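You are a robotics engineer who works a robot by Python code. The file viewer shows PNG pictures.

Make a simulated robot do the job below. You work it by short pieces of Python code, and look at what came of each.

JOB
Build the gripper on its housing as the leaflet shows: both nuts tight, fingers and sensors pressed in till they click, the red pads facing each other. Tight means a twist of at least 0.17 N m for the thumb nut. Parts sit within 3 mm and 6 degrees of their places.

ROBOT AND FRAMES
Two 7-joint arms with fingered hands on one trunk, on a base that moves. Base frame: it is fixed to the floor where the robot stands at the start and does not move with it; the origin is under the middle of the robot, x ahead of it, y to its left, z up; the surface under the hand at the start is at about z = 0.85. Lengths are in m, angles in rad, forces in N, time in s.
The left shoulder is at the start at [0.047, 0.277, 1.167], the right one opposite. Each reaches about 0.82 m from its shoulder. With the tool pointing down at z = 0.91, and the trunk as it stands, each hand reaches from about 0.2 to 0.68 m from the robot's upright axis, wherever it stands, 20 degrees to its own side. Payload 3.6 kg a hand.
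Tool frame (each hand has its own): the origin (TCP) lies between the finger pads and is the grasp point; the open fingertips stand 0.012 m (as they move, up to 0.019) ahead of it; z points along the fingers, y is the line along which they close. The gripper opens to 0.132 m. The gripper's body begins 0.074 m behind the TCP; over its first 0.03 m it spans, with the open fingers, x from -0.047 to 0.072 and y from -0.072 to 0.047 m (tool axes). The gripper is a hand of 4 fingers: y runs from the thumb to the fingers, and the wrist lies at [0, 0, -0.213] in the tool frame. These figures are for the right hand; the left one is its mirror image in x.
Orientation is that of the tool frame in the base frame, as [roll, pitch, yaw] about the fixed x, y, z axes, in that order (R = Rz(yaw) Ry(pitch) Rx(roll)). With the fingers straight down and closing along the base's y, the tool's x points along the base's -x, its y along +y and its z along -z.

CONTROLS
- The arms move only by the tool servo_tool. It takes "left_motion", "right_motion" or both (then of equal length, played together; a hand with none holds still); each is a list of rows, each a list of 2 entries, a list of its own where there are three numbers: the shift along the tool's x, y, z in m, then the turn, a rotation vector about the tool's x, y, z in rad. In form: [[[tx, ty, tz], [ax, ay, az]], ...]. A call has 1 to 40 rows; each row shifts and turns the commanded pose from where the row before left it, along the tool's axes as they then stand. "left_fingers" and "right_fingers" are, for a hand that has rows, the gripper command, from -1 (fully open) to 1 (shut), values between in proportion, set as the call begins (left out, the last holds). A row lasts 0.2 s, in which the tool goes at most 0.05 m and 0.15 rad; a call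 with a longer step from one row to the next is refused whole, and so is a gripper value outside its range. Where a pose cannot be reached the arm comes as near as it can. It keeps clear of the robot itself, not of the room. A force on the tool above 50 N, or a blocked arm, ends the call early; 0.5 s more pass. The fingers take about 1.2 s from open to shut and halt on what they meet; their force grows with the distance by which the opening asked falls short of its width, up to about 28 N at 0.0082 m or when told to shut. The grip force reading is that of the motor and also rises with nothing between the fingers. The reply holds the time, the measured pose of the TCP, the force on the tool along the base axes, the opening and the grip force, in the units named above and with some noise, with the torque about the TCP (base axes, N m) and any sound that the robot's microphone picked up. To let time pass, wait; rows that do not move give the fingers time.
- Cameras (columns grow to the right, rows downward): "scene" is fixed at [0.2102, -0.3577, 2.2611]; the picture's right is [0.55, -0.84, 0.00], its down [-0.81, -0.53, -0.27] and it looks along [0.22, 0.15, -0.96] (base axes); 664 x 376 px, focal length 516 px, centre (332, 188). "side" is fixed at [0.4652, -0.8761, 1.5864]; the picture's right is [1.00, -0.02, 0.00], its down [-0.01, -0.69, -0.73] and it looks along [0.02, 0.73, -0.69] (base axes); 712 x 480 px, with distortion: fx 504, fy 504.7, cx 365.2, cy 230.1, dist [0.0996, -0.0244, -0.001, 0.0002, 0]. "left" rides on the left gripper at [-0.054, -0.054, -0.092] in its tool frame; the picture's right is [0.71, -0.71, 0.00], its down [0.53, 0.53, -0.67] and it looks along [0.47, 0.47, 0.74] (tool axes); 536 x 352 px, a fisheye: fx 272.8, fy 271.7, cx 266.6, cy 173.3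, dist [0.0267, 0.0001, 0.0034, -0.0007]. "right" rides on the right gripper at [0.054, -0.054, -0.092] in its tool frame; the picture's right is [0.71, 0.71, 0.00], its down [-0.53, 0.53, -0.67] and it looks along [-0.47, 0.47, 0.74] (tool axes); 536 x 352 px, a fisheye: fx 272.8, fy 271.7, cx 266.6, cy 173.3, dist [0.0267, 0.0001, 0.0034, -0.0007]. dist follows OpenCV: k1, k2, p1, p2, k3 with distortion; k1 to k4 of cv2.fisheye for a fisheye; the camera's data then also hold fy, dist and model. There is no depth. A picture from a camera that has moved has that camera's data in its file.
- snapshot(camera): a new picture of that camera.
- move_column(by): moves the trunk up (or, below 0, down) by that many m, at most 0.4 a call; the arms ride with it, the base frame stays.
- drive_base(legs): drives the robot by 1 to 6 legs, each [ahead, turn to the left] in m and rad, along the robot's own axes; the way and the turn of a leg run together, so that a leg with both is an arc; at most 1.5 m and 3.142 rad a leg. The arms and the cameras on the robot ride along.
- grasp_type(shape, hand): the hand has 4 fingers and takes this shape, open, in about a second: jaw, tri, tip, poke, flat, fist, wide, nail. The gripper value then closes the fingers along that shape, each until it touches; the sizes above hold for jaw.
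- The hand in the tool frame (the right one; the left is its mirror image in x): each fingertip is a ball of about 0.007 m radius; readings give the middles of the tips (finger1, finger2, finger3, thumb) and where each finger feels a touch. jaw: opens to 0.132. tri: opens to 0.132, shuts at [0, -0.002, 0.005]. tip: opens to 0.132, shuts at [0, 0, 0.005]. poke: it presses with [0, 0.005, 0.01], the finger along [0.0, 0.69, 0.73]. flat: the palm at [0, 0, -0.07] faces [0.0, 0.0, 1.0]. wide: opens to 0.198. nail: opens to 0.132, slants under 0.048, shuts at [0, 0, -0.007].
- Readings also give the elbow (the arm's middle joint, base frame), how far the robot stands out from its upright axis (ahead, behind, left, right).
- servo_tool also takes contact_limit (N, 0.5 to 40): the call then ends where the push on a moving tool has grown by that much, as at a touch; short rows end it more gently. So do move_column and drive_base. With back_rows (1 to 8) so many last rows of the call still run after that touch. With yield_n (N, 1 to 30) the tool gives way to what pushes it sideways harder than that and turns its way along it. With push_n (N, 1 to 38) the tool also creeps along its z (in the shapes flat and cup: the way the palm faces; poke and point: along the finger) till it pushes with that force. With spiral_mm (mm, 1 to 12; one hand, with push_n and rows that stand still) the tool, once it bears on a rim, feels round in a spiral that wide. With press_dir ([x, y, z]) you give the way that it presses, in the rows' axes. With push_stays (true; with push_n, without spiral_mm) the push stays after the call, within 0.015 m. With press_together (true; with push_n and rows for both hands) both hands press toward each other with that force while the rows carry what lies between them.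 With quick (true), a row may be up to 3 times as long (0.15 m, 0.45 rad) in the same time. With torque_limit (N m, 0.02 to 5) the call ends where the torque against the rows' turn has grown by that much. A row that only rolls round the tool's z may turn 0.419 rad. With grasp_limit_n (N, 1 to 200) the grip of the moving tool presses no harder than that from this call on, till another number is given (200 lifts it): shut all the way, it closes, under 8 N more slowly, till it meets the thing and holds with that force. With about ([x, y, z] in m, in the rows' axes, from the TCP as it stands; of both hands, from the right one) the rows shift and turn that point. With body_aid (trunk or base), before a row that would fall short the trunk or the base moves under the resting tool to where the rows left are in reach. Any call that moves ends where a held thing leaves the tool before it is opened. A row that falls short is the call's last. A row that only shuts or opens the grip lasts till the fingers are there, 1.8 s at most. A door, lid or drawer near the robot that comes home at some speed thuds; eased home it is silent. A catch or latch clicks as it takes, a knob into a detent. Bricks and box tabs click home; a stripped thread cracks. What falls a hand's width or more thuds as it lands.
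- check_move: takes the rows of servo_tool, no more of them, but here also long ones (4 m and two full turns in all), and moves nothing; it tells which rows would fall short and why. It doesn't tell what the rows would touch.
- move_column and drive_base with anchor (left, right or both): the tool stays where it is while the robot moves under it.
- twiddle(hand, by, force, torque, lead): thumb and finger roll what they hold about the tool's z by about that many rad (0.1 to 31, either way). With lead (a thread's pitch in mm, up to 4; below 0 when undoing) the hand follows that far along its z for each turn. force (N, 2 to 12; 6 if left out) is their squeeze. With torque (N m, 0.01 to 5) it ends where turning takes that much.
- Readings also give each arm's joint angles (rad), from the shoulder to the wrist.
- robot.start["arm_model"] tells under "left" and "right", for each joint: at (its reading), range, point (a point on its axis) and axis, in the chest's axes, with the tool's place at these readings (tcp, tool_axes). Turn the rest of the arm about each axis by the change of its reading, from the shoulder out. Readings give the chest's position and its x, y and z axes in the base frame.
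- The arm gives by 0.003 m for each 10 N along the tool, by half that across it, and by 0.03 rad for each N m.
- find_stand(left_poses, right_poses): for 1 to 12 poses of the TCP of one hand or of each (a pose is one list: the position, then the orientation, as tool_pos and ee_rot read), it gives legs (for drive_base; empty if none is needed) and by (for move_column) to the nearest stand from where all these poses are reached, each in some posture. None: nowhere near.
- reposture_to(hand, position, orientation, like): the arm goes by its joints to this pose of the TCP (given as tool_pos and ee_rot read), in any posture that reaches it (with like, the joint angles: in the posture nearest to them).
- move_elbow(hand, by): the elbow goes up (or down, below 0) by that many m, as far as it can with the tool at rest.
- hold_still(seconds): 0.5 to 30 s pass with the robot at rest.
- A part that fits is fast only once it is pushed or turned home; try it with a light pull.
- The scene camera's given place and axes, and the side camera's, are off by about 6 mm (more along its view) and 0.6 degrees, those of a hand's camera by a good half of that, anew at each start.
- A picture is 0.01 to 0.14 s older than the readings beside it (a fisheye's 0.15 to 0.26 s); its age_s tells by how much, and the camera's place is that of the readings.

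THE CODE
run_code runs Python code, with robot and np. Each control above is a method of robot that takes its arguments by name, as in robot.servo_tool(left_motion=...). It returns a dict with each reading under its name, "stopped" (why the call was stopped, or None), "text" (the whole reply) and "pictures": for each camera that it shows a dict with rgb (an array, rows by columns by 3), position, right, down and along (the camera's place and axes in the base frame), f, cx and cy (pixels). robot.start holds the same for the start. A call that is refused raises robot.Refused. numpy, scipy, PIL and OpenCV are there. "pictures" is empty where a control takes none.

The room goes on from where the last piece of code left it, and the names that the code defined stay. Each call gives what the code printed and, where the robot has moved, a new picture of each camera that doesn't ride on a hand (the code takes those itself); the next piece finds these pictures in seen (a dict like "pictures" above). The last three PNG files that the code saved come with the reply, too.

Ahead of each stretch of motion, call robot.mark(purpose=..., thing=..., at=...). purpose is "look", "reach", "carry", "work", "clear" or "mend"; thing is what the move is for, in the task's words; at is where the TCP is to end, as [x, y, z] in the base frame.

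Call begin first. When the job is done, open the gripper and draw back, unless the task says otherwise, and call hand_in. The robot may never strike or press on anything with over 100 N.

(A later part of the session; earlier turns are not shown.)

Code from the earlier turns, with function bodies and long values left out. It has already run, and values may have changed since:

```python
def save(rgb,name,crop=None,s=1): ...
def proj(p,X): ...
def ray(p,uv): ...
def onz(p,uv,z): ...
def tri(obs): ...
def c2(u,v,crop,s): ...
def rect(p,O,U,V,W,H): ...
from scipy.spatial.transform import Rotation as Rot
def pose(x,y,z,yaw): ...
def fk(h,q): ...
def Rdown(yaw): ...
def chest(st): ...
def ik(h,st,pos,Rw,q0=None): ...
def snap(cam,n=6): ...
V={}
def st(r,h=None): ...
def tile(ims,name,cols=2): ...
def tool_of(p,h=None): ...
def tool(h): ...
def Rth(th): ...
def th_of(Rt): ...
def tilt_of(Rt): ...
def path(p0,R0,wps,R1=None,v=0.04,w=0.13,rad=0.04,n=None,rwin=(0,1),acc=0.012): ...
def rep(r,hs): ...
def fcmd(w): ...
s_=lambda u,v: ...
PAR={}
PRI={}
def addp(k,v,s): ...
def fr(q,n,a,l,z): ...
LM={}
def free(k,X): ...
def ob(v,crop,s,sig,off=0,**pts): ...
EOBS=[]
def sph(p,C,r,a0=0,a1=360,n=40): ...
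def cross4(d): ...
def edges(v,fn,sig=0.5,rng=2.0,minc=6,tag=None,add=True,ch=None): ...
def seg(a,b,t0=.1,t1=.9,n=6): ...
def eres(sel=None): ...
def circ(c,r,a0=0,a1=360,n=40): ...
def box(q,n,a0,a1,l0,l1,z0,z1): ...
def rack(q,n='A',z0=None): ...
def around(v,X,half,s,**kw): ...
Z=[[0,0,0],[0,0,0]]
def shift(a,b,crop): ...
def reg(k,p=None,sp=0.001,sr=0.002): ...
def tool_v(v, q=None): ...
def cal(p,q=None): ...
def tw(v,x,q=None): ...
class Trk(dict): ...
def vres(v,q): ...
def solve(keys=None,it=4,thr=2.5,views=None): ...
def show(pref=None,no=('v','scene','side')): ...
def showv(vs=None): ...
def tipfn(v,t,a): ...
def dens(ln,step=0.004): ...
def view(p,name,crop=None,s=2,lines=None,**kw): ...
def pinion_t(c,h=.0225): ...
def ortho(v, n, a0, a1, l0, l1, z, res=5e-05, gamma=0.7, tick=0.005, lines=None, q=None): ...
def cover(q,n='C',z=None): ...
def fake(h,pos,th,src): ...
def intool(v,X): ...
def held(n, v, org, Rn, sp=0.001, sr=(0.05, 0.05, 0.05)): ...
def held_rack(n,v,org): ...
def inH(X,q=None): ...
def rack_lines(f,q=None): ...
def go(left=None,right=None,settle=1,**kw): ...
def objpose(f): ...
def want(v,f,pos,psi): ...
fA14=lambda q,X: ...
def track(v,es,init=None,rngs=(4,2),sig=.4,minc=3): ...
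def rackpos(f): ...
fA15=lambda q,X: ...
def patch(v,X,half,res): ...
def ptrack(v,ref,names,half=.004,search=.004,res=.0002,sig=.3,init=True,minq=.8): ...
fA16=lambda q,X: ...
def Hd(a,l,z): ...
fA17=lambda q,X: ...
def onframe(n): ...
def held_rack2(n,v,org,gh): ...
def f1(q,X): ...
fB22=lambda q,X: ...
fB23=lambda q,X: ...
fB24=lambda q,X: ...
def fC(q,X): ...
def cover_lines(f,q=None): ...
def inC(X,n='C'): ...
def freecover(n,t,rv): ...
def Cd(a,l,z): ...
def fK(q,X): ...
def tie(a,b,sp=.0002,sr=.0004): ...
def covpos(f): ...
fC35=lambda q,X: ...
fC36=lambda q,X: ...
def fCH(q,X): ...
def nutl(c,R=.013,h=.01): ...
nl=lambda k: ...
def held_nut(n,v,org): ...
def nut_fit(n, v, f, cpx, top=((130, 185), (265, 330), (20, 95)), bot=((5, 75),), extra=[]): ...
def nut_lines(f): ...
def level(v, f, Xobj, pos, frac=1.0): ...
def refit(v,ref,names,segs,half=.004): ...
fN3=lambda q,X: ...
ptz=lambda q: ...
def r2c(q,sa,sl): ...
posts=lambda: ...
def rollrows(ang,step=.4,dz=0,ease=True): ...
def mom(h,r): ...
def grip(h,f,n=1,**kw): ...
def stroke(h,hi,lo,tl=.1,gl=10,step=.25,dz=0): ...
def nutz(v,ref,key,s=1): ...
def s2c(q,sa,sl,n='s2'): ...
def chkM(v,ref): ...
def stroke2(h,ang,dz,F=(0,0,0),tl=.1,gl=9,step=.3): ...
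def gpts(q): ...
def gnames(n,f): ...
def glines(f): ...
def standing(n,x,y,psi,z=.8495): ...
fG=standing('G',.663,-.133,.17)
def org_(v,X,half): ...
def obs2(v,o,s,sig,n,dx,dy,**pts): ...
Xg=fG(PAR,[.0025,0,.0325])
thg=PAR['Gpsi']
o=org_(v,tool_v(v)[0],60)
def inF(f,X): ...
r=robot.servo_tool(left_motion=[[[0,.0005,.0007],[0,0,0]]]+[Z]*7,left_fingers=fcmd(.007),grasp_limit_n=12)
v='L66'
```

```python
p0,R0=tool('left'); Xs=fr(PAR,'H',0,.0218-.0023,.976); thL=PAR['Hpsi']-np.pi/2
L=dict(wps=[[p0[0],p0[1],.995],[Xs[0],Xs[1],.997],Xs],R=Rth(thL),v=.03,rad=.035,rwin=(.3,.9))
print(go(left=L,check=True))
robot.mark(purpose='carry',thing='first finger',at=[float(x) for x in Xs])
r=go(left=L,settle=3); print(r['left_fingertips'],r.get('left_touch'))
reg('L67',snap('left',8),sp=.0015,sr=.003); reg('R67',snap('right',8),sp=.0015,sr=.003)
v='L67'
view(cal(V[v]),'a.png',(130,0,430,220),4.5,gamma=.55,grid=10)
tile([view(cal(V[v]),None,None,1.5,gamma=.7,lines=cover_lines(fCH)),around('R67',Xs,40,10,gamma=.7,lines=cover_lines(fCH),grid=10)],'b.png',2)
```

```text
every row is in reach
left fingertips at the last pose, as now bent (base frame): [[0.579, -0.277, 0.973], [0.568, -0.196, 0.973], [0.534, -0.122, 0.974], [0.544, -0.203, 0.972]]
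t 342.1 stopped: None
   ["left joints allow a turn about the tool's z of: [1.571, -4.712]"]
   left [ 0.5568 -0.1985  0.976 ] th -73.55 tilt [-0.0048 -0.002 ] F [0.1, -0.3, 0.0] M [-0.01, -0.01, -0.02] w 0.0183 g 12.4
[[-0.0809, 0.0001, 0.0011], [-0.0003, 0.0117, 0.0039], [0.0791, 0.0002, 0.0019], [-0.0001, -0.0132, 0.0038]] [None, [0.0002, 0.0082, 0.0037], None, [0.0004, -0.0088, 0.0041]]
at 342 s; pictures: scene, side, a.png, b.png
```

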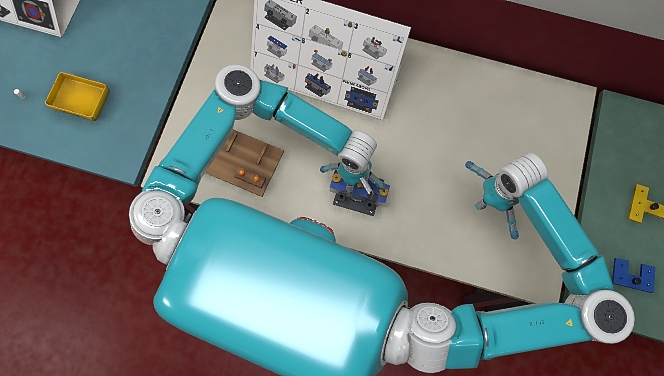

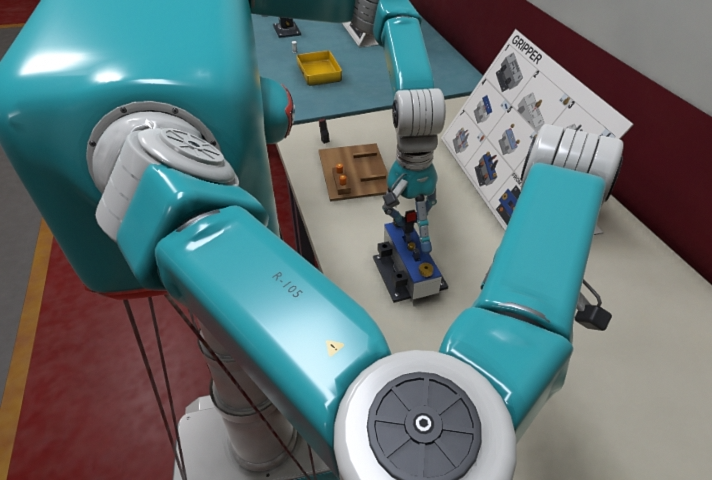

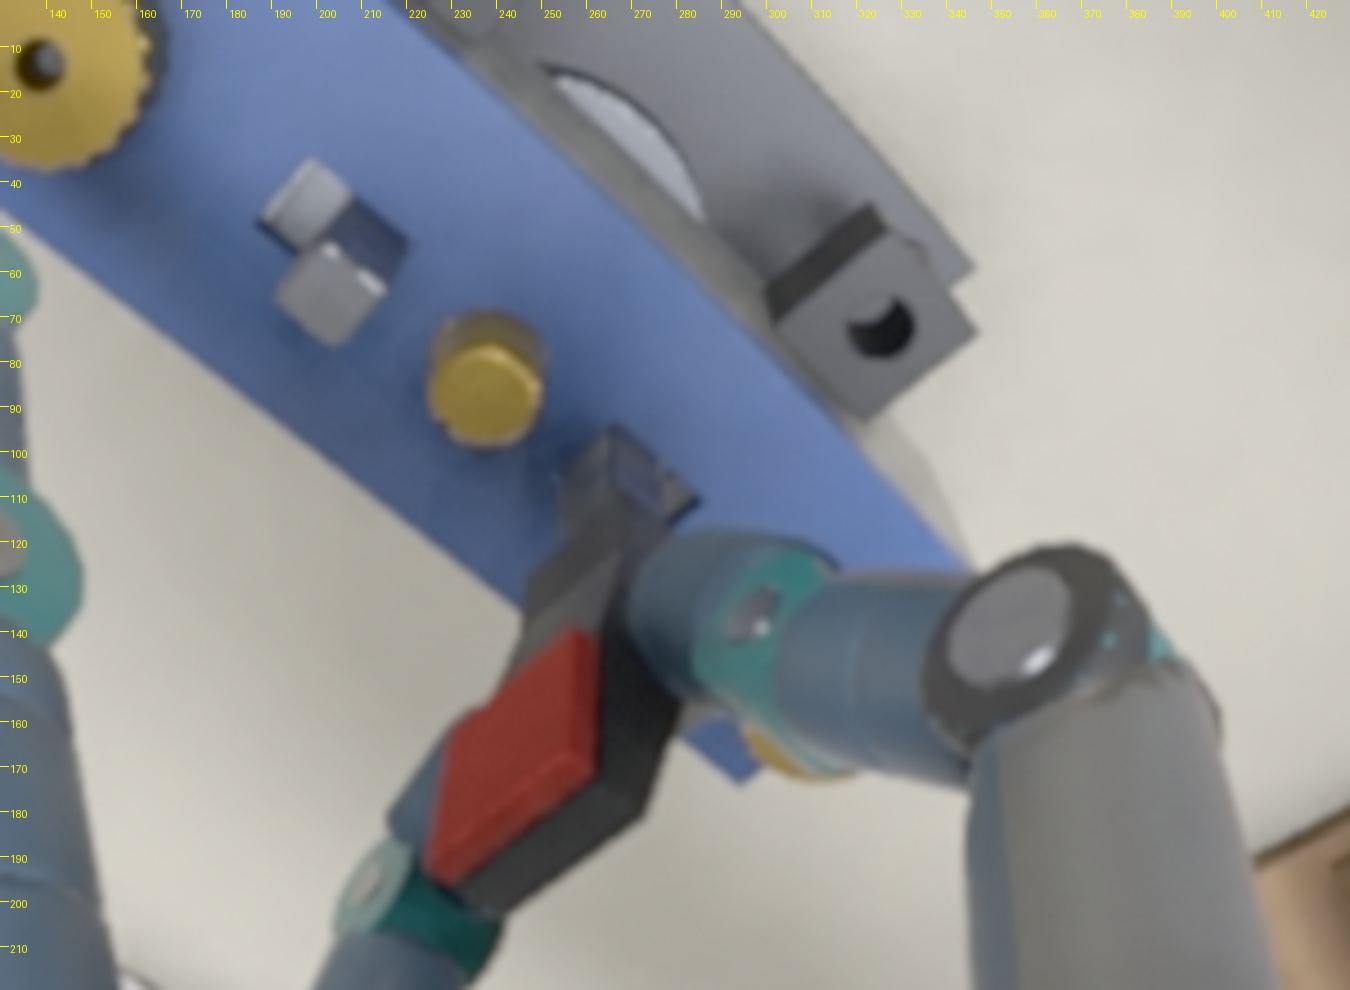

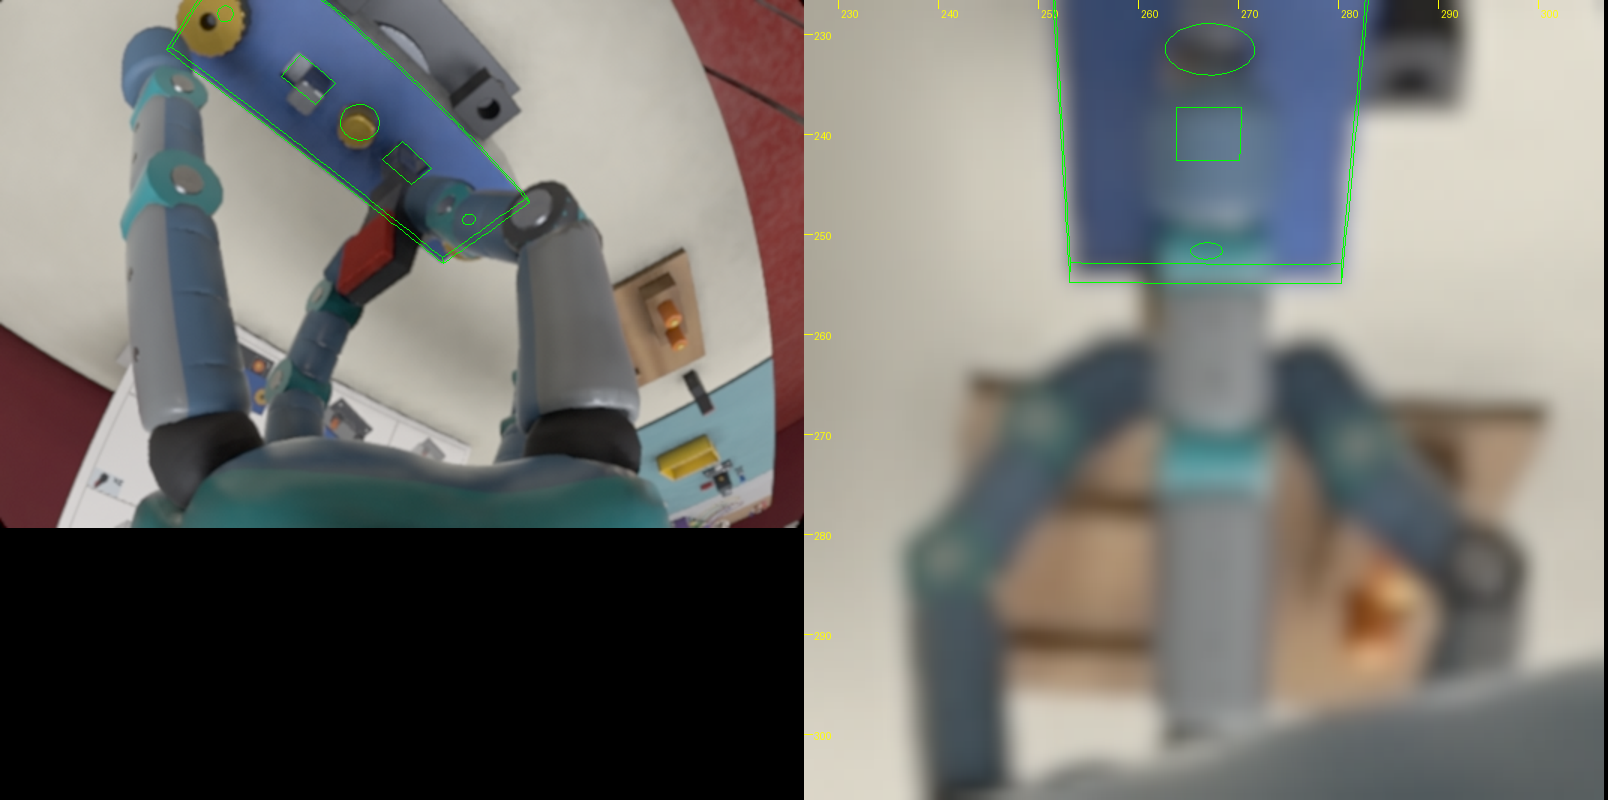

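```python
RnG=np.diag([-1.,1,-1])
def held_fing(n,v,org=(.0023,0,.033)):
    f=held(n,v,org,RnG,sp=.0015,sr=(.05,.05,.05)); gnames(n,f); return f
fP=held_fing('P1','L66'); v='L66'; o=org_(v,tool_v(v)[0],60)
obs2(v,o,6,.5,'P1',0,0,F0r=(393,38),F0l=(259,157),B3r=(415,470),B3l=(222,607),P3l=(120,543),F3r=(353,422),F3l=(160,566),Pbr=(327,217))
def gedges(v,f,lst,rg,sig=.4,minc=2,tag='g'):
    for a,b,t0,t1 in lst: edges(v,lambda q,p,a=a,b=b,t0=t0,t1=t1:f(q,gpts(q)[a]+np.linspace(t0,t1,5)[:,None]*(gpts(q)[b]-gpts(q)[a])),sig=sig,rng=rg,tag=tag,minc=minc)
GE=[('F0r','F0l',.15,.85),('F0r','B0r',.1,.4),('F0l','F1l',.15,.85),('B3r','B3l',.1,.8),('B3r','B2r',.1,.65),('P3l','Pbl',.1,.9),('Pbl','Pbr',.15,.85),('F3r','F3l',.1,.9),('F3r','Fbr',.1,.9)]
# the same silhouettes in the standing view L65 give the edge bias
def fitP(n,v,f,GE=GE):
    ks=[k for k in PAR if k.startswith(n+'_')]; solve(keys=ks,views=[v])
    for rg in (2,1.5):
        EOBS[:]=[e for e in EOBS if not(e[0]==v and e[5]=='g')]; gedges(v,f,GE,rg); solve(keys=ks,views=[v])
    show(n+'_')
fitP('P1','L66',fP)
fP0=held_fing('P0','L65'); v='L65'; o=org_(v,tool_v(v)[0],60)
obs2(v,o,6,.5,'P0',0,0,F0r=(380,35),F0l=(253,147),B3r=(402,487),B3l=(219,613),P3l=(113,546),F3r=(338,443),F3l=(150,576),Pbr=(316,228))
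fitP('P0','L65',fP0)
print('true in L65', intool('L65',fG(PAR,[0,0,0])), Rot.from_matrix(tool_v('L65')[1].T@objpose(fG)[1]@RnG.T).as_rotvec())
v='L67'
addp('t1a',.0005,.0007); addp('t1l',-.022,.003); addp('t1psi',0,.02)
for i,(sa,sl) in enumerate([(-1,1),(1,1),(1,-1),(-1,-1)]): LM[f't1p{i+1}']=lambda q,sa=sa,sl=sl:s2c(q,sa,sl,'t1')
LM['nutR']=lambda q:fr(q,'H',0,-q['ds'],q['nLz'])
ob(v,(130,0),4.5,.5,nutR=(41,65),hub=(486,394),sockL=(881,326),sLo=(979,332),sLi=(889,232),Xk2=(741,787),b1=(977,267),t1p3=(273,297),t1p4=(331,243),t1p1=(390,290),t1p2=(335,349))
print([ (k,np.round(proj(cal(V[v]),LM[k](PAR))[0],1)) for k in LM if k.startswith('Xw')])
solve(keys=[k for k in PAR if k.startswith(('vL67_','t1'))],views=[v]); showv([v]); show('t1')
def post(n): 
    c=[s2c(PAR,sa,sl,n) for sa,sl in [(-1,1),(1,1),(1,-1),(-1,-1),(-1,1)]]; return [np.array(c)]+[np.array([x,[x[0],x[1],.9183]]) for x in c[:4]]
fP67=lambda q,X:fP(q,X,'L67')
view(cal(V[v]),'a.png',(180,20,350,210),6,gamma=.5,lines=cover_lines(fCH)+[(l,(255,255,0)) for l in post('s2')+post('t1')]+glines(fP67))
print(inH(fP67(PAR,[0,0,0])),inH(fP67(PAR,[0,0,.03])),np.degrees(np.arctan2(objpose(fP67)[1][1,0],objpose(fP67)[1][0,0])-thL))
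```

```text
rms 0.88
rms 1.38
rms 1.21
P1_t0 2.3±0.1; P1_r0 -26.1±3.3; P1_t1 -0.8±0.2; P1_r1 37.4±2.4; P1_t2 30.7±0.3; P1_r2 13.3±5.5
rms 0.91
  outlier L65 P0Pbr [-1.3 -0.5]
rms 1.31
  outlier L65 P0Pbr [-1.3 -0.5]
rms 1.31
P0_t0 1.9±0.1; P0_r0 -2.2±3.2; P0_t1 -0.0±0.2; P0_r1 10.3±2.4; P0_t2 32.2±0.3; P0_r2 7.6±5.6
true in L65 [0.0026 0.0007 0.0334] [-0.0002  0.0092  0.0078]
[('XwL1', array([287.6, 111.9])), ('XwL2', array([274.3, 122.9])), ('XwL3', array([254.9, 106.2])), ('XwL4', array([268.2,  94.3])), ('XwR1', array([223.4,  55.3])), ('XwR2', array([210.5,  69.3])), ('XwR3', array([187.5,  50.8])), ('XwR4', array([200.1,  35.9]))]
rms 0.90
L67 [-0.7  0.   1.2  0.1  0.5  1.5]
t1a -0.4±0.2; t1l -23.2±0.2; t1psi -14.6±15.2
[-0.0014  0.0224  0.9465] [-0.0021  0.0213  0.9764] -0.8837612315971983
at 342 s; pictures: a.png
```

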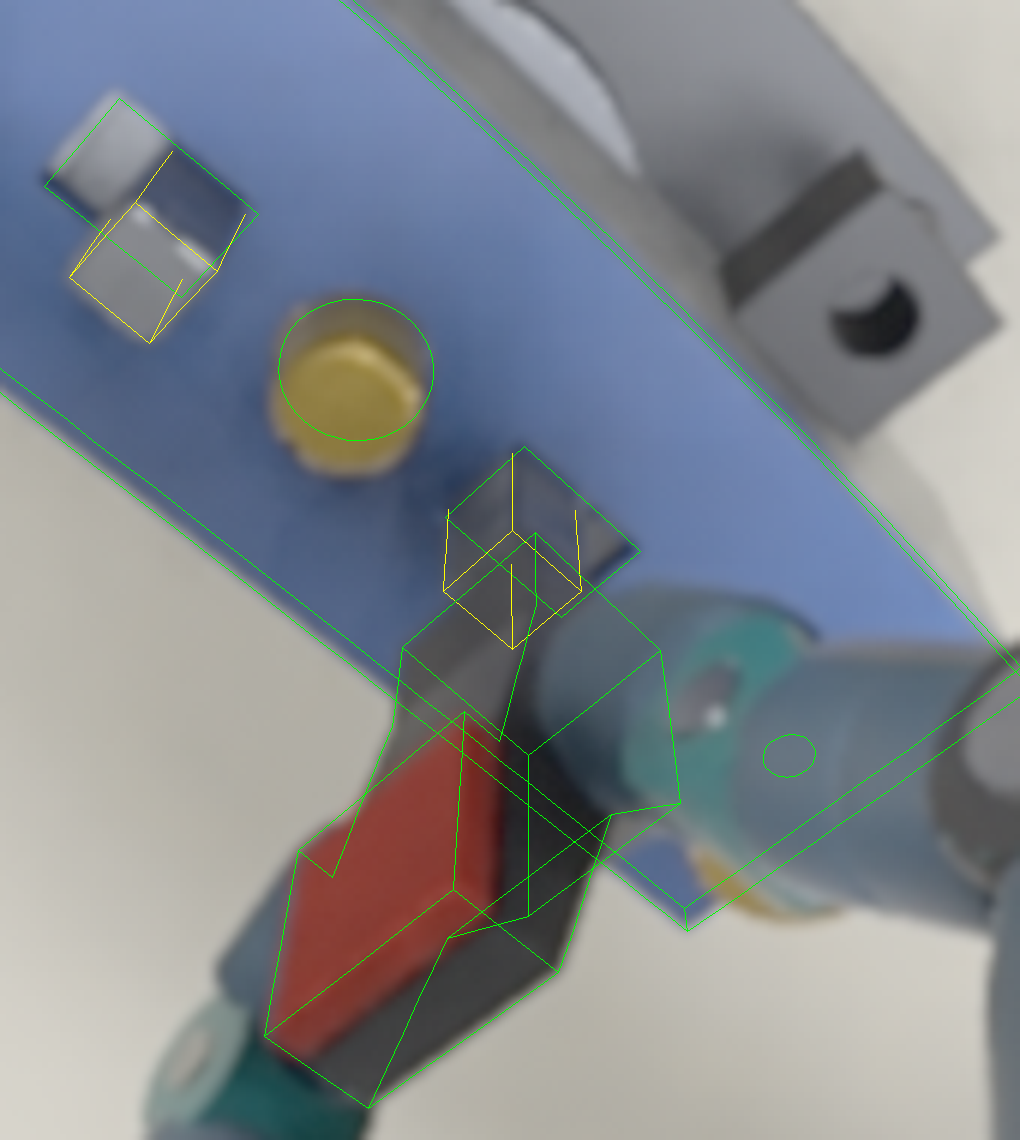

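```python
def hc(v,crop,s,lo,hi,**kw):
    p=dict(cal(V[v])); p['rgb']=np.clip((p['rgb']-lo)/(hi-lo)*255,0,255); return view(p,None,crop,s,**kw)
print(V['L67']['rgb'][100:130:5,255:280:5].round())
tile([hc('L67',(240,85,295,140),13,10,70,grid=5),hc('L67',(240,85,295,140),13,10,70,lines=[(l,(255,255,0)) for l in post('s2')]+glines(fP67))],'a.png',2)
```

```text
[[[ 7. 14. 30.]
  [20. 23. 32.]
  [24. 27. 35.]
  [26. 29. 39.]
  [26. 36. 63.]]

 [[13. 17. 27.]
  [20. 22. 29.]
  [22. 25. 34.]
  [25. 30. 43.]
  [28. 31. 43.]]

 [[22. 25. 32.]
  [24. 26. 31.]
  [26. 28. 30.]
  [20. 23. 34.]
  [24. 29. 42.]]

 [[25. 27. 34.]
  [22. 23. 25.]
  [24. 24. 26.]
  [22. 23. 30.]
  [25. 27. 36.]]

 [[23. 26. 37.]
  [23. 22. 24.]
  [24. 23. 25.]
  [23. 24. 28.]
  [26. 27. 33.]]

 [[23. 23. 24.]
  [22. 22. 23.]
  [32. 31. 33.]
  [20. 21. 27.]
  [29. 37. 47.]]]
at 342 s; pictures: a.png
```

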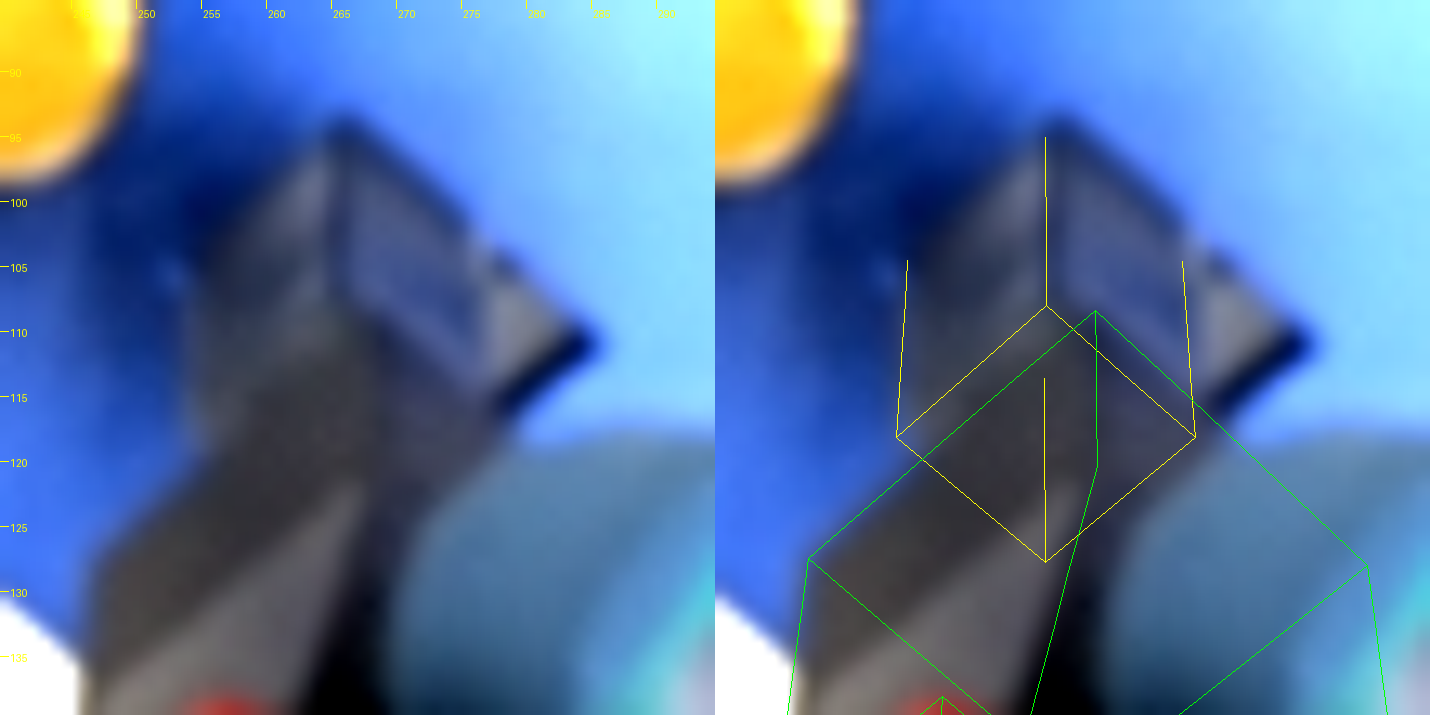

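```python
BI=np.array([.0007,.0007,.0012])
def unb(f,v):   # remove the single-view bias along the camera ray
    return lambda q,X:f(q,X,v)+tool_v(v,q)[1]@BI
fQ=unb(fP,'L67')
tp,tR=want('L67',fQ,fr(PAR,'H',PAR['s2a'],PAR['s2l'],.9385),thL)
print(inH(tp),inH(tool_v('L67')[0]),tilt_of(tR))
robot.mark(purpose='carry',thing='first finger',at=[float(x) for x in tp])
r=go(left=dict(wps=[tp],R=tR,view='L67',v=.003,w=.015),settle=3,contact_limit=2.5)
reg('L68',snap('left',8),sp=.0015,sr=.003)
NML=['nutR','hub','sockL','sLo','sLi','Xk2','b1','t1p1','t1p2','t1p3','t1p4']
def chkP(v,ref,n,names=NML,pn='s2',psi=None):
    ptrack(v,ref,names)
    f=held_fing(n,v)
    for i in range(3): PAR[f'{n}_t{i}']=PAR[f'{PN}_t{i}']; PAR[f'{n}_r{i}']=PAR[f'{PN}_r{i}']; PRI[f'{n}_t{i}']=(PAR[f'{PN}_t{i}'],.0005); PRI[f'{n}_r{i}']=(PAR[f'{PN}_r{i}'],.02)
    fitP(n,v,f,GE=GE2); fq=unb(f,v); O,Ro=objpose(fq)
    print('bottom',inH(O),'z+30',inH(fq(PAR,[0,0,.03])),'yaw',np.degrees(np.arctan2(Ro[1,0],Ro[0,0])-(thL if psi is None else psi)))
    tile([hc(v,(200,80,320,215),6,0,130,grid=5),hc(v,(200,80,320,215),6,0,130,lines=[(l,(255,255,0)) for l in post(pn)]+glines(lambda q,X:f(q,X,v)))],'a.png',2)
    return f,fq
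PN='P1'; GE2=[g for g in GE if g[:2] not in(('F0r','B0r'),)]; GE2[0]=('F0r','F0l',.65,.92)
f68,fq68=chkP('L68','L67','P2')
```

```text
[0.0012 0.0199 0.9705] [-0.0005  0.0201  0.9772] [-0.014  -0.0434]
t 343.9 stopped: None
   ["left joints allow a turn about the tool's z of: [1.571, -4.712]"]
   left [ 0.5589 -0.1973  0.9706] th -72.53 tilt [-0.0127 -0.0411] F [-0.4, 0.2, 0.6] M [0.03, -0.01, 0.0] w 0.0183 g 11.5
rms 0.78
rms 0.74
['nutR 0.99 (0.0,-0.1)', 'hub 0.96 (0.1,-0.3)', 'sockL 1.00 (0.1,-0.0)', 'sLo 1.00 (-0.0,-0.0)', 'sLi 0.99 (0.2,0.1)', 'Xk2 1.00 (-0.1,0.2)', 'b1 1.00 (-0.1,0.1)', 't1p1 0.93 (0.0,0.2)', 't1p2 0.98 (-0.2,-0.1)', 't1p3 0.98 (-0.1,-0.0)', 't1p4 0.95 (0.1,0.2)']
L68 [-0.9 -1.5 -0.6 -1.5  0.4  1. ]
rms 0.74
rms 1.17
rms 1.17
P2_t0 2.3±0.2; P2_r0 -32.4±5.1; P2_t1 -0.7±0.2; P2_r1 39.1±2.5; P2_t2 30.7±0.3; P2_r2 2.1±7.0
bottom [0.0004 0.021  0.938 ] z+30 [0.0002 0.021  0.968 ] yaw 0.7599233204693101
at 344 s; pictures: scene, side, a.png
```

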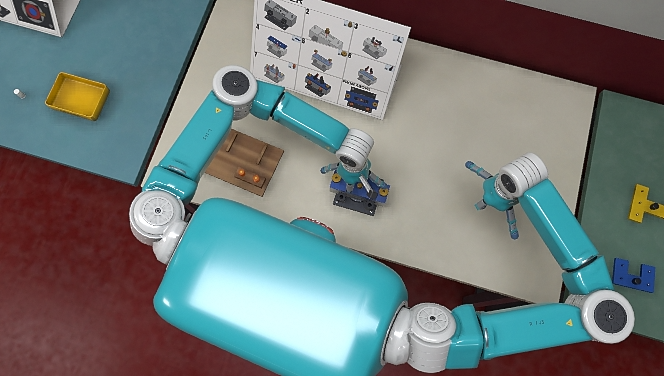

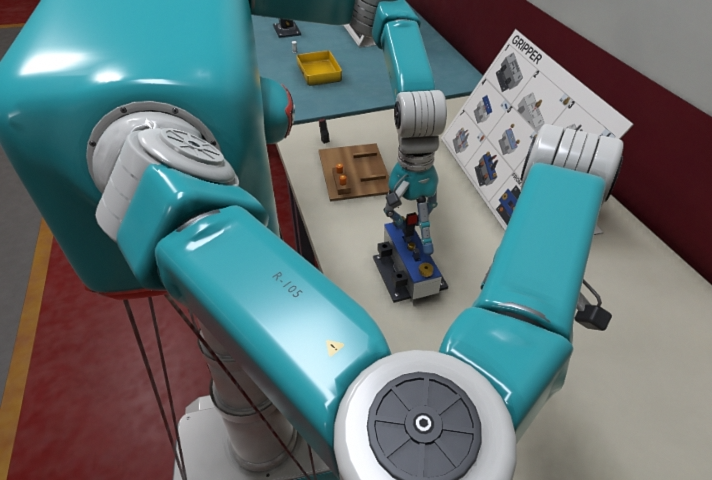

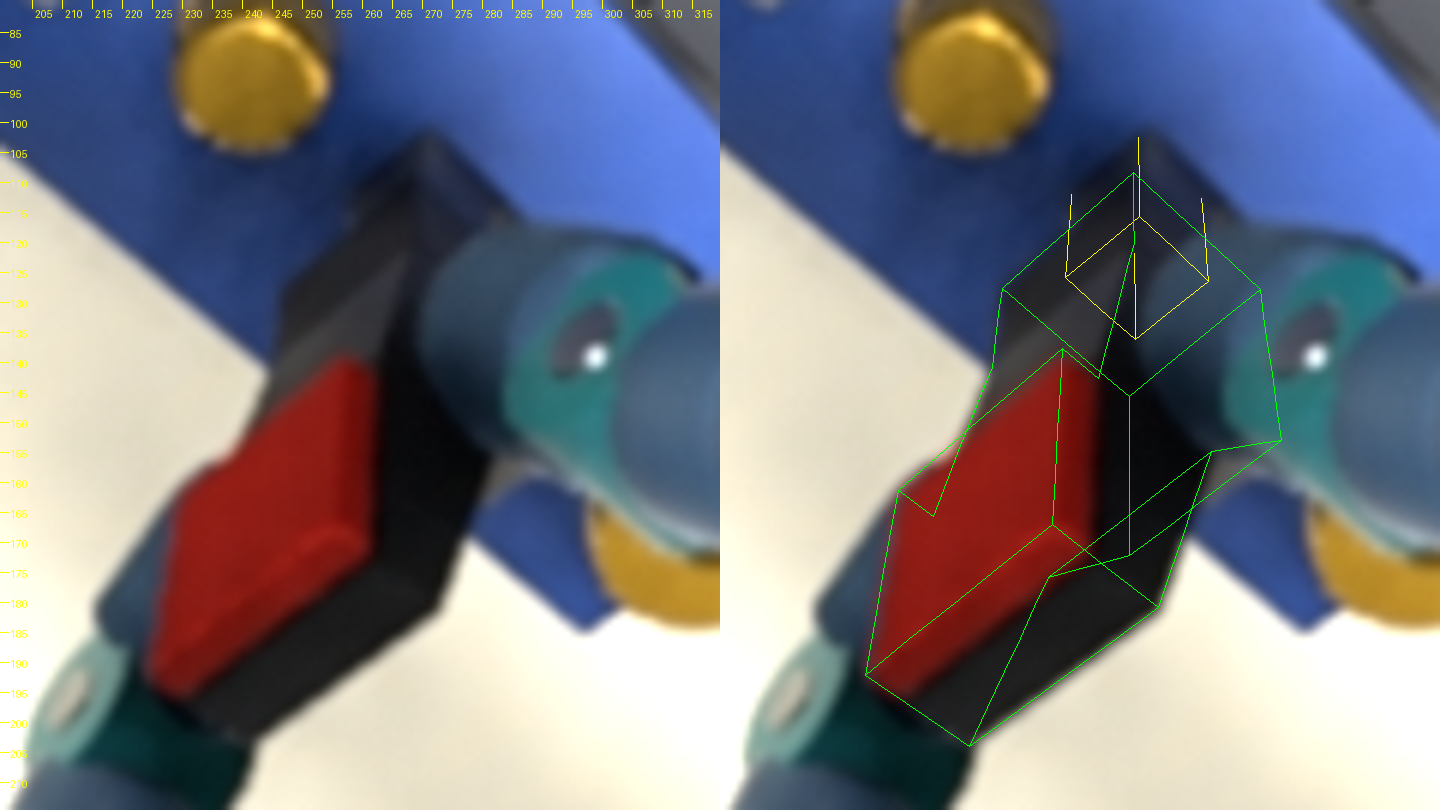

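```python
p0,R0=tool_v('L68'); d=Hd(-.0001,.0008,0)
robot.mark(purpose='carry',thing='first finger',at=[float(x) for x in p0+d+[0,0,-.016]])
r=go(left=dict(wps=[d+[0,0,-.001],d+[0,0,-.017]],rel=True,view='L68',v=.0015,rad=.001),settle=3,contact_limit=2.5)
h=robot.hold_still(seconds=.5); print(h['left_mean force'],h.get('left_touch'))
reg('L69',snap('left',8),sp=.0015,sr=.003)
f69,fq69=chkP('L69','L68','P3')
```

```text
t 345.5 stopped: stopped in row 6 (left hand): the force on the tool changed by as much as was asked; the commanded pose now lies on the row's line, as far along as the tool got
   ["left joints allow a turn about the tool's z of: [1.571, -4.712]", "stopped in row 6 (left hand): the force on the tool changed by as much as was asked; the commanded pose now lies on the row's line, as far along as the tool got"]
   left [ 0.5578 -0.1975  0.9659] th -72.57 tilt [-0.0118 -0.0428] F [-0.1, -0.2, -0.5] M [0.01, 0.0, -0.01] w 0.0183 g 12.0
[0.06, -0.19, 0.12] [None, [0.0004, 0.0088, 0.004], None, [-0.0007, -0.0086, 0.005]]
rms 0.56
rms 0.62
['nutR 1.00 (-0.0,-0.0)', 'hub 0.97 (-0.1,0.2)', 'sockL 1.00 (0.0,0.0)', 'sLo 1.00 (0.0,0.0)', 'sLi 1.00 (-0.0,-0.1)', 'Xk2 1.00 (0.1,-0.1)', 'b1 1.00 (-0.0,-0.1)', 't1p1 0.93 (-0.0,-0.3)', 't1p2 0.99 (0.0,-0.0)', 't1p3 0.99 (0.0,0.1)', 't1p4 0.96 (-0.0,-0.0)']
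L69 [-0.3 -1.1  1.6  0.5  0.6  0.9]
rms 0.62
rms 1.12
rms 1.13
P3_t0 1.9±0.2; P3_r0 -30.5±4.8; P3_t1 -0.7±0.2; P3_r1 28.6±2.5; P3_t2 30.7±0.3; P3_r2 10.9±7.0
bottom [-0.0003  0.0214  0.9357] z+30 [-0.0005  0.0217  0.9657] yaw 0.24468295606917725
at 346 s; pictures: scene, side, a.png
```

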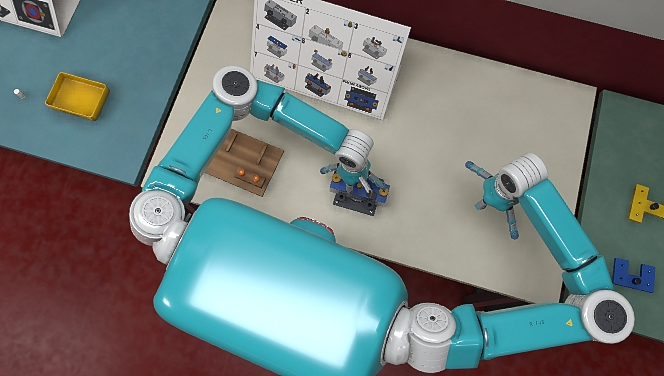

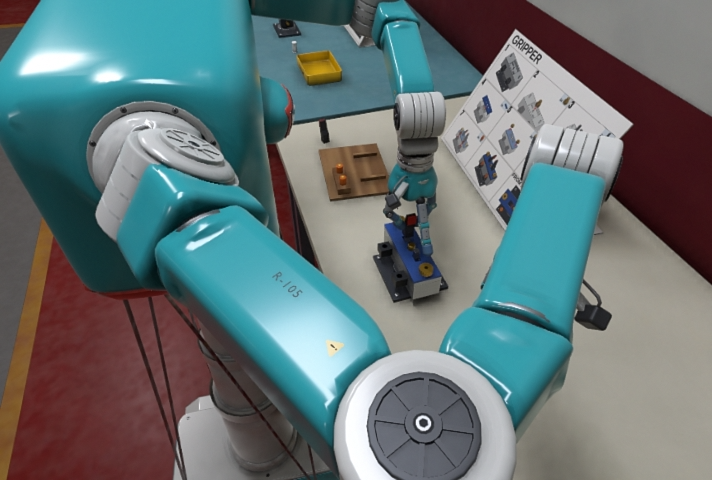

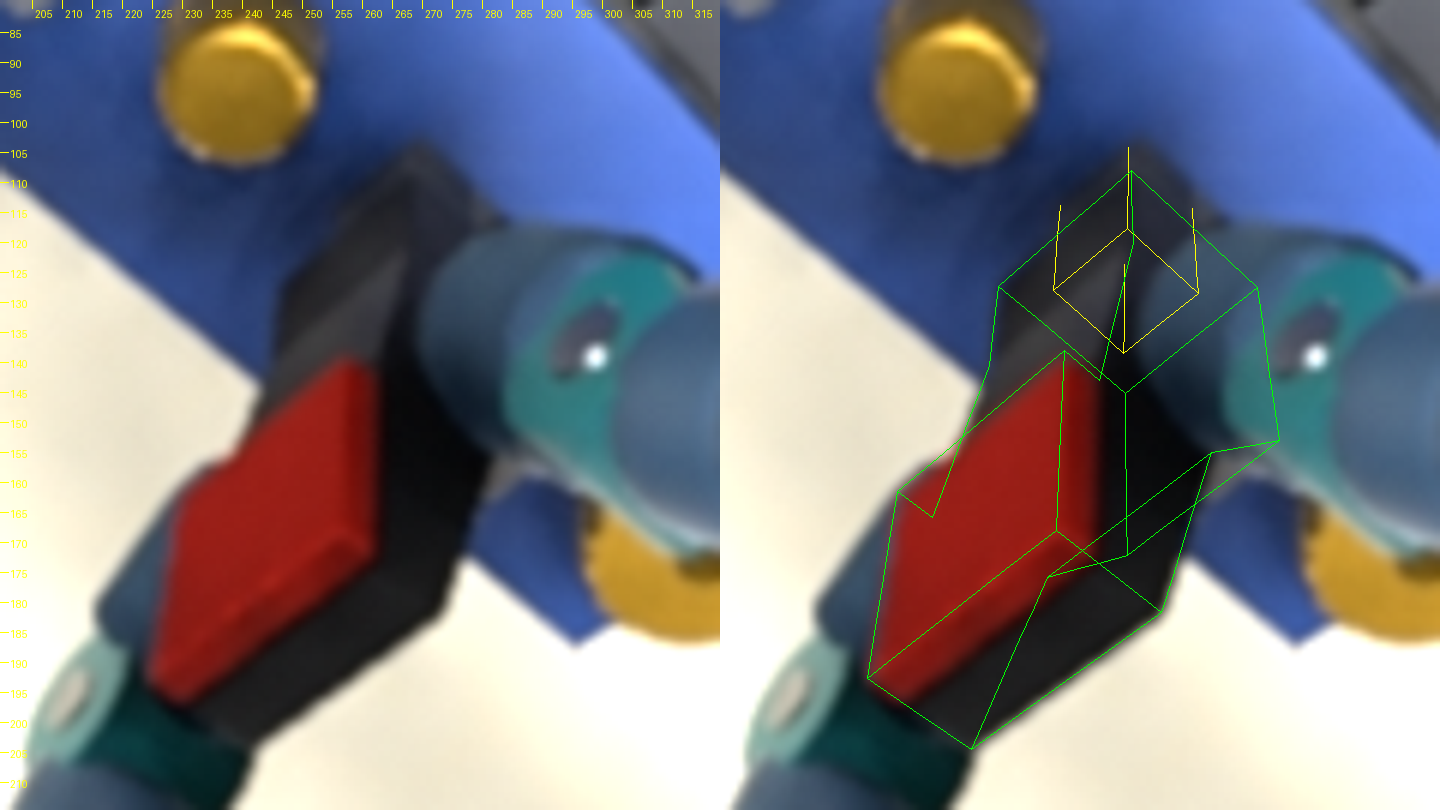

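```python
p0,R0=tool_v('L69'); d=Hd(.0006,-.0002,0)
r=go(left=dict(wps=[d+[0,0,.0002],d+[0,0,-.014]],rel=True,view='L69',v=.001,rad=.0005),settle=3,contact_limit=3)
h=robot.hold_still(seconds=.5); print(h['left_mean force'],h.get('left_touch'))
reg('L70',snap('left',8),sp=.0015,sr=.003)
PN='P3'; f70,fq70=chkP('L70','L69','P4')
```

```text
t 349.7 stopped: stopped in row 16 (left hand): the force on the tool changed by as much as was asked; the commanded pose now lies on the row's line, as far along as the tool got
   ["left joints allow a turn about the tool's z of: [1.571, -4.712]", "stopped in row 16 (left hand): the force on the tool changed by as much as was asked; the commanded pose now lies on the row's line, as far along as the tool got"]
   left [ 0.5591 -0.1968  0.9559] th -72.64 tilt [-0.0122 -0.0417] F [0.1, 0.5, 1.6] M [-0.03, 0.02, 0.01] w 0.0184 g 11.5
[-0.51, 0.2, 2.35] [None, [-0.0006, 0.0086, 0.003], None, [0.0003, -0.0094, 0.0045]]
  outlier L70 t1p4 [-0.5  1. ]
rms 1.13
  outlier L70 t1p4 [-0.5  1. ]
rms 1.10
['nutR 0.99 (-0.0,0.0)', 'hub 0.97 (0.3,-0.2)', 'sockL 0.99 (0.0,-0.4)', 'sLo 1.00 (-0.0,0.1)', 'sLi 1.00 (-0.0,-0.0)', 'Xk2 1.00 (0.1,0.1)', 'b1 1.00 (-0.0,0.1)', 't1p1 0.90 (0.2,0.3)', 't1p2 0.99 (0.0,0.0)', 't1p3 0.99 (-0.0,0.0)', 't1p4 0.93 (-0.4,-0.3)']
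L70 [-1.  -2.3  1.2 -2.   0.6  2. ]
  outlier L70 t1p4 [-0.5  1. ]
rms 1.10
  outlier L70 t1p4 [-0.5  1. ]
rms 1.17
  outlier L70 t1p4 [-0.5  1. ]
rms 0.97
P4_t0 2.6±0.1; P4_r0 -28.0±5.2; P4_t1 -0.7±0.2; P4_r1 44.8±2.6; P4_t2 30.4±0.3; P4_r2 -0.9±7.1
bottom [0.0001 0.0214 0.9254] z+30 [0.     0.0212 0.9554] yaw 0.8700261452398874
at 350 s; pictures: scene, side, a.png
```

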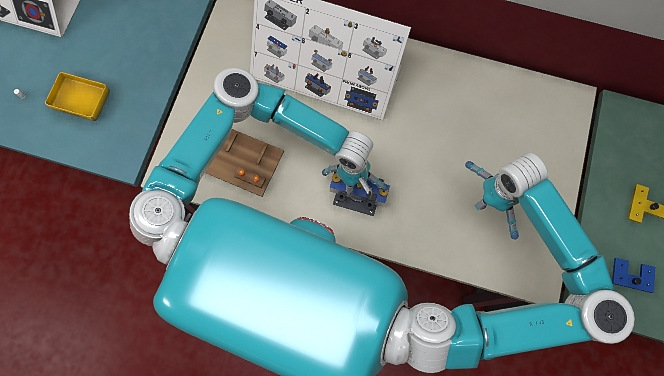

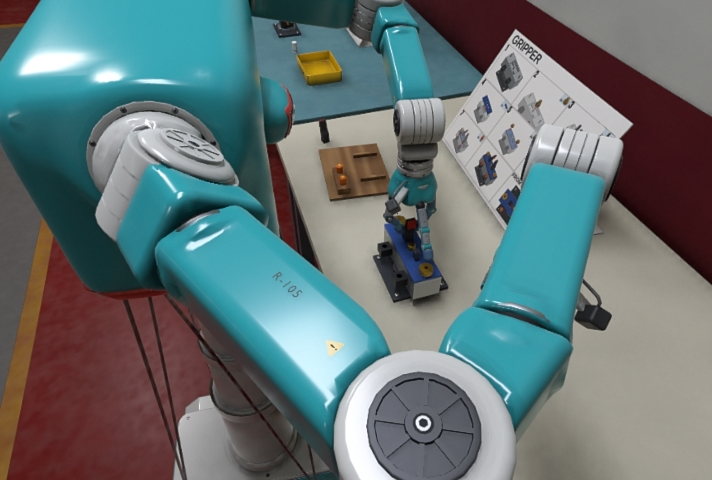

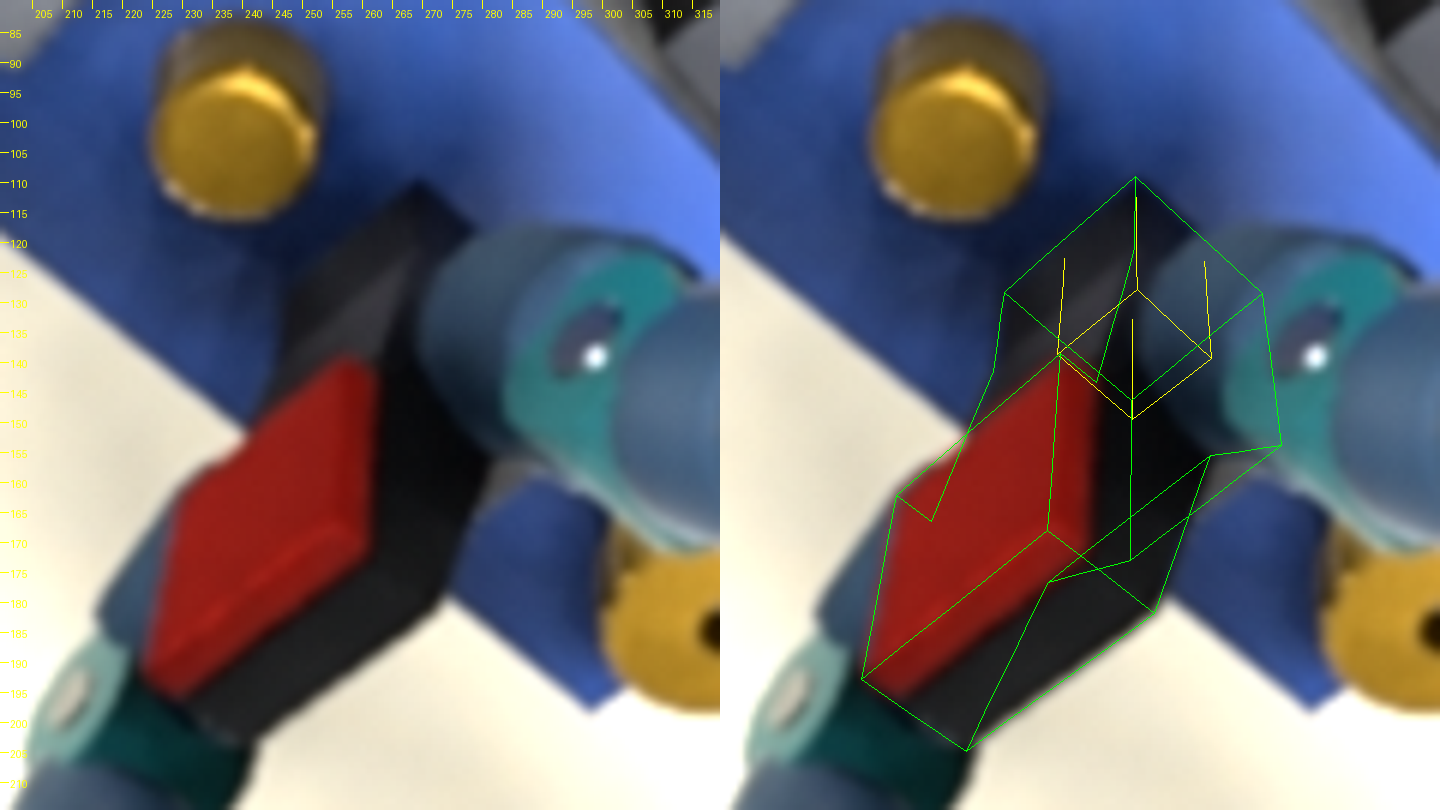

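```python
p0,R0=tool('left')
robot.mark(purpose='work',thing='first finger',at=[float(x) for x in p0+[0,0,-.005]])
r=grip('left',fcmd(.004),2,grasp_limit_n=20)
d=R0.T@np.array([0,0,-.001])
r=robot.servo_tool(left_motion=[[d.tolist(),[0,0,0]]]*13,contact_limit=16); rep(r,['left']); print(r['left_fingertips'],r.get('left_touch'))
h=robot.hold_still(seconds=.5); print(h['left_mean force'],h.get('left_touch'),h.get('sound'))
reg('L71',snap('left',8),sp=.0015,sr=.003)
PN='P4'; f71,fq71=chkP('L71','L70','P5')
```

```text
t 350.8 stopped: None
   ["left joints allow a turn about the tool's z of: [1.571, -4.712]"]
   left [ 0.5582 -0.1978  0.9565] th -72.56 tilt [-0.0116 -0.0428] F [0.8, -0.2, 2.3] M [-0.01, -0.02, -0.02] w 0.018 g 19.9
   tips [[-0.0848, -0.0002, 0.0002], [-0.0003, 0.0117, 0.0039], [0.0757, 0.0005, 0.004], [0.0, -0.0116, 0.0043]] {'left_touch': [None, [-0.0003, 0.008, 0.0029], None, [-0.0003, -0.0091, 0.0038]]}
t 353.8 stopped: stopped in row 12 (left hand): the force on the tool changed by as much as was asked; the commanded pose now lies on the row's line, as far along as the tool got
   ["left joints allow a turn about the tool's z of: [1.571, -4.712]", 'heard: snap', "stopped in row 12 (left hand): the force on the tool changed by as much as was asked; the commanded pose now lies on the row's line, as far along as the tool got"]
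   left [ 0.5575 -0.1983  0.9542] th -72.67 tilt [-0.011  -0.0453] F [-2.0, 0.5, 5.6] M [-0.04, 0.01, 0.0] w 0.0192 g 19.5
[[-0.0848, -0.0002, 0.0002], [-0.0003, 0.0117, 0.0039], [0.0757, 0.0005, 0.004], [0.0001, -0.0114, 0.0034]] [None, [-0.0006, 0.0084, 0.0029], None, [0.0001, -0.009, 0.003]]
[-0.87, -0.21, 5.2] [None, [0.0009, 0.0077, 0.0028], None, [-0.0003, -0.0091, 0.0032]] None
rms 0.45
rms 0.48
['nutR 0.99 (-0.0,0.1)', 'hub 0.99 (0.1,0.1)', 'sockL 1.00 (0.0,-0.0)', 'sLo 1.00 (0.0,-0.0)', 'sLi 0.99 (-0.1,0.1)', 'Xk2 1.00 (0.0,0.0)', 'b1 1.00 (0.0,0.0)', 't1p1 0.91 (-0.1,-0.2)', 't1p2 0.99 (-0.0,0.0)', 't1p3 0.99 (0.1,-0.1)', 't1p4 0.91 (0.0,0.0)']
L71 [ 0.  -0.6  0.7 -1.9 -0.5  1.5]
rms 0.48
rms 1.17
rms 1.21
P5_t0 2.5±0.1; P5_r0 -21.3±5.0; P5_t1 -0.5±0.2; P5_r1 41.0±2.5; P5_t2 29.7±0.3; P5_r2 4.2±6.8
bottom [0.0001 0.0213 0.9241] z+30 [0.0002 0.0214 0.9541] yaw 0.5078352117467718
at 354 s; pictures: scene, side, a.png
```

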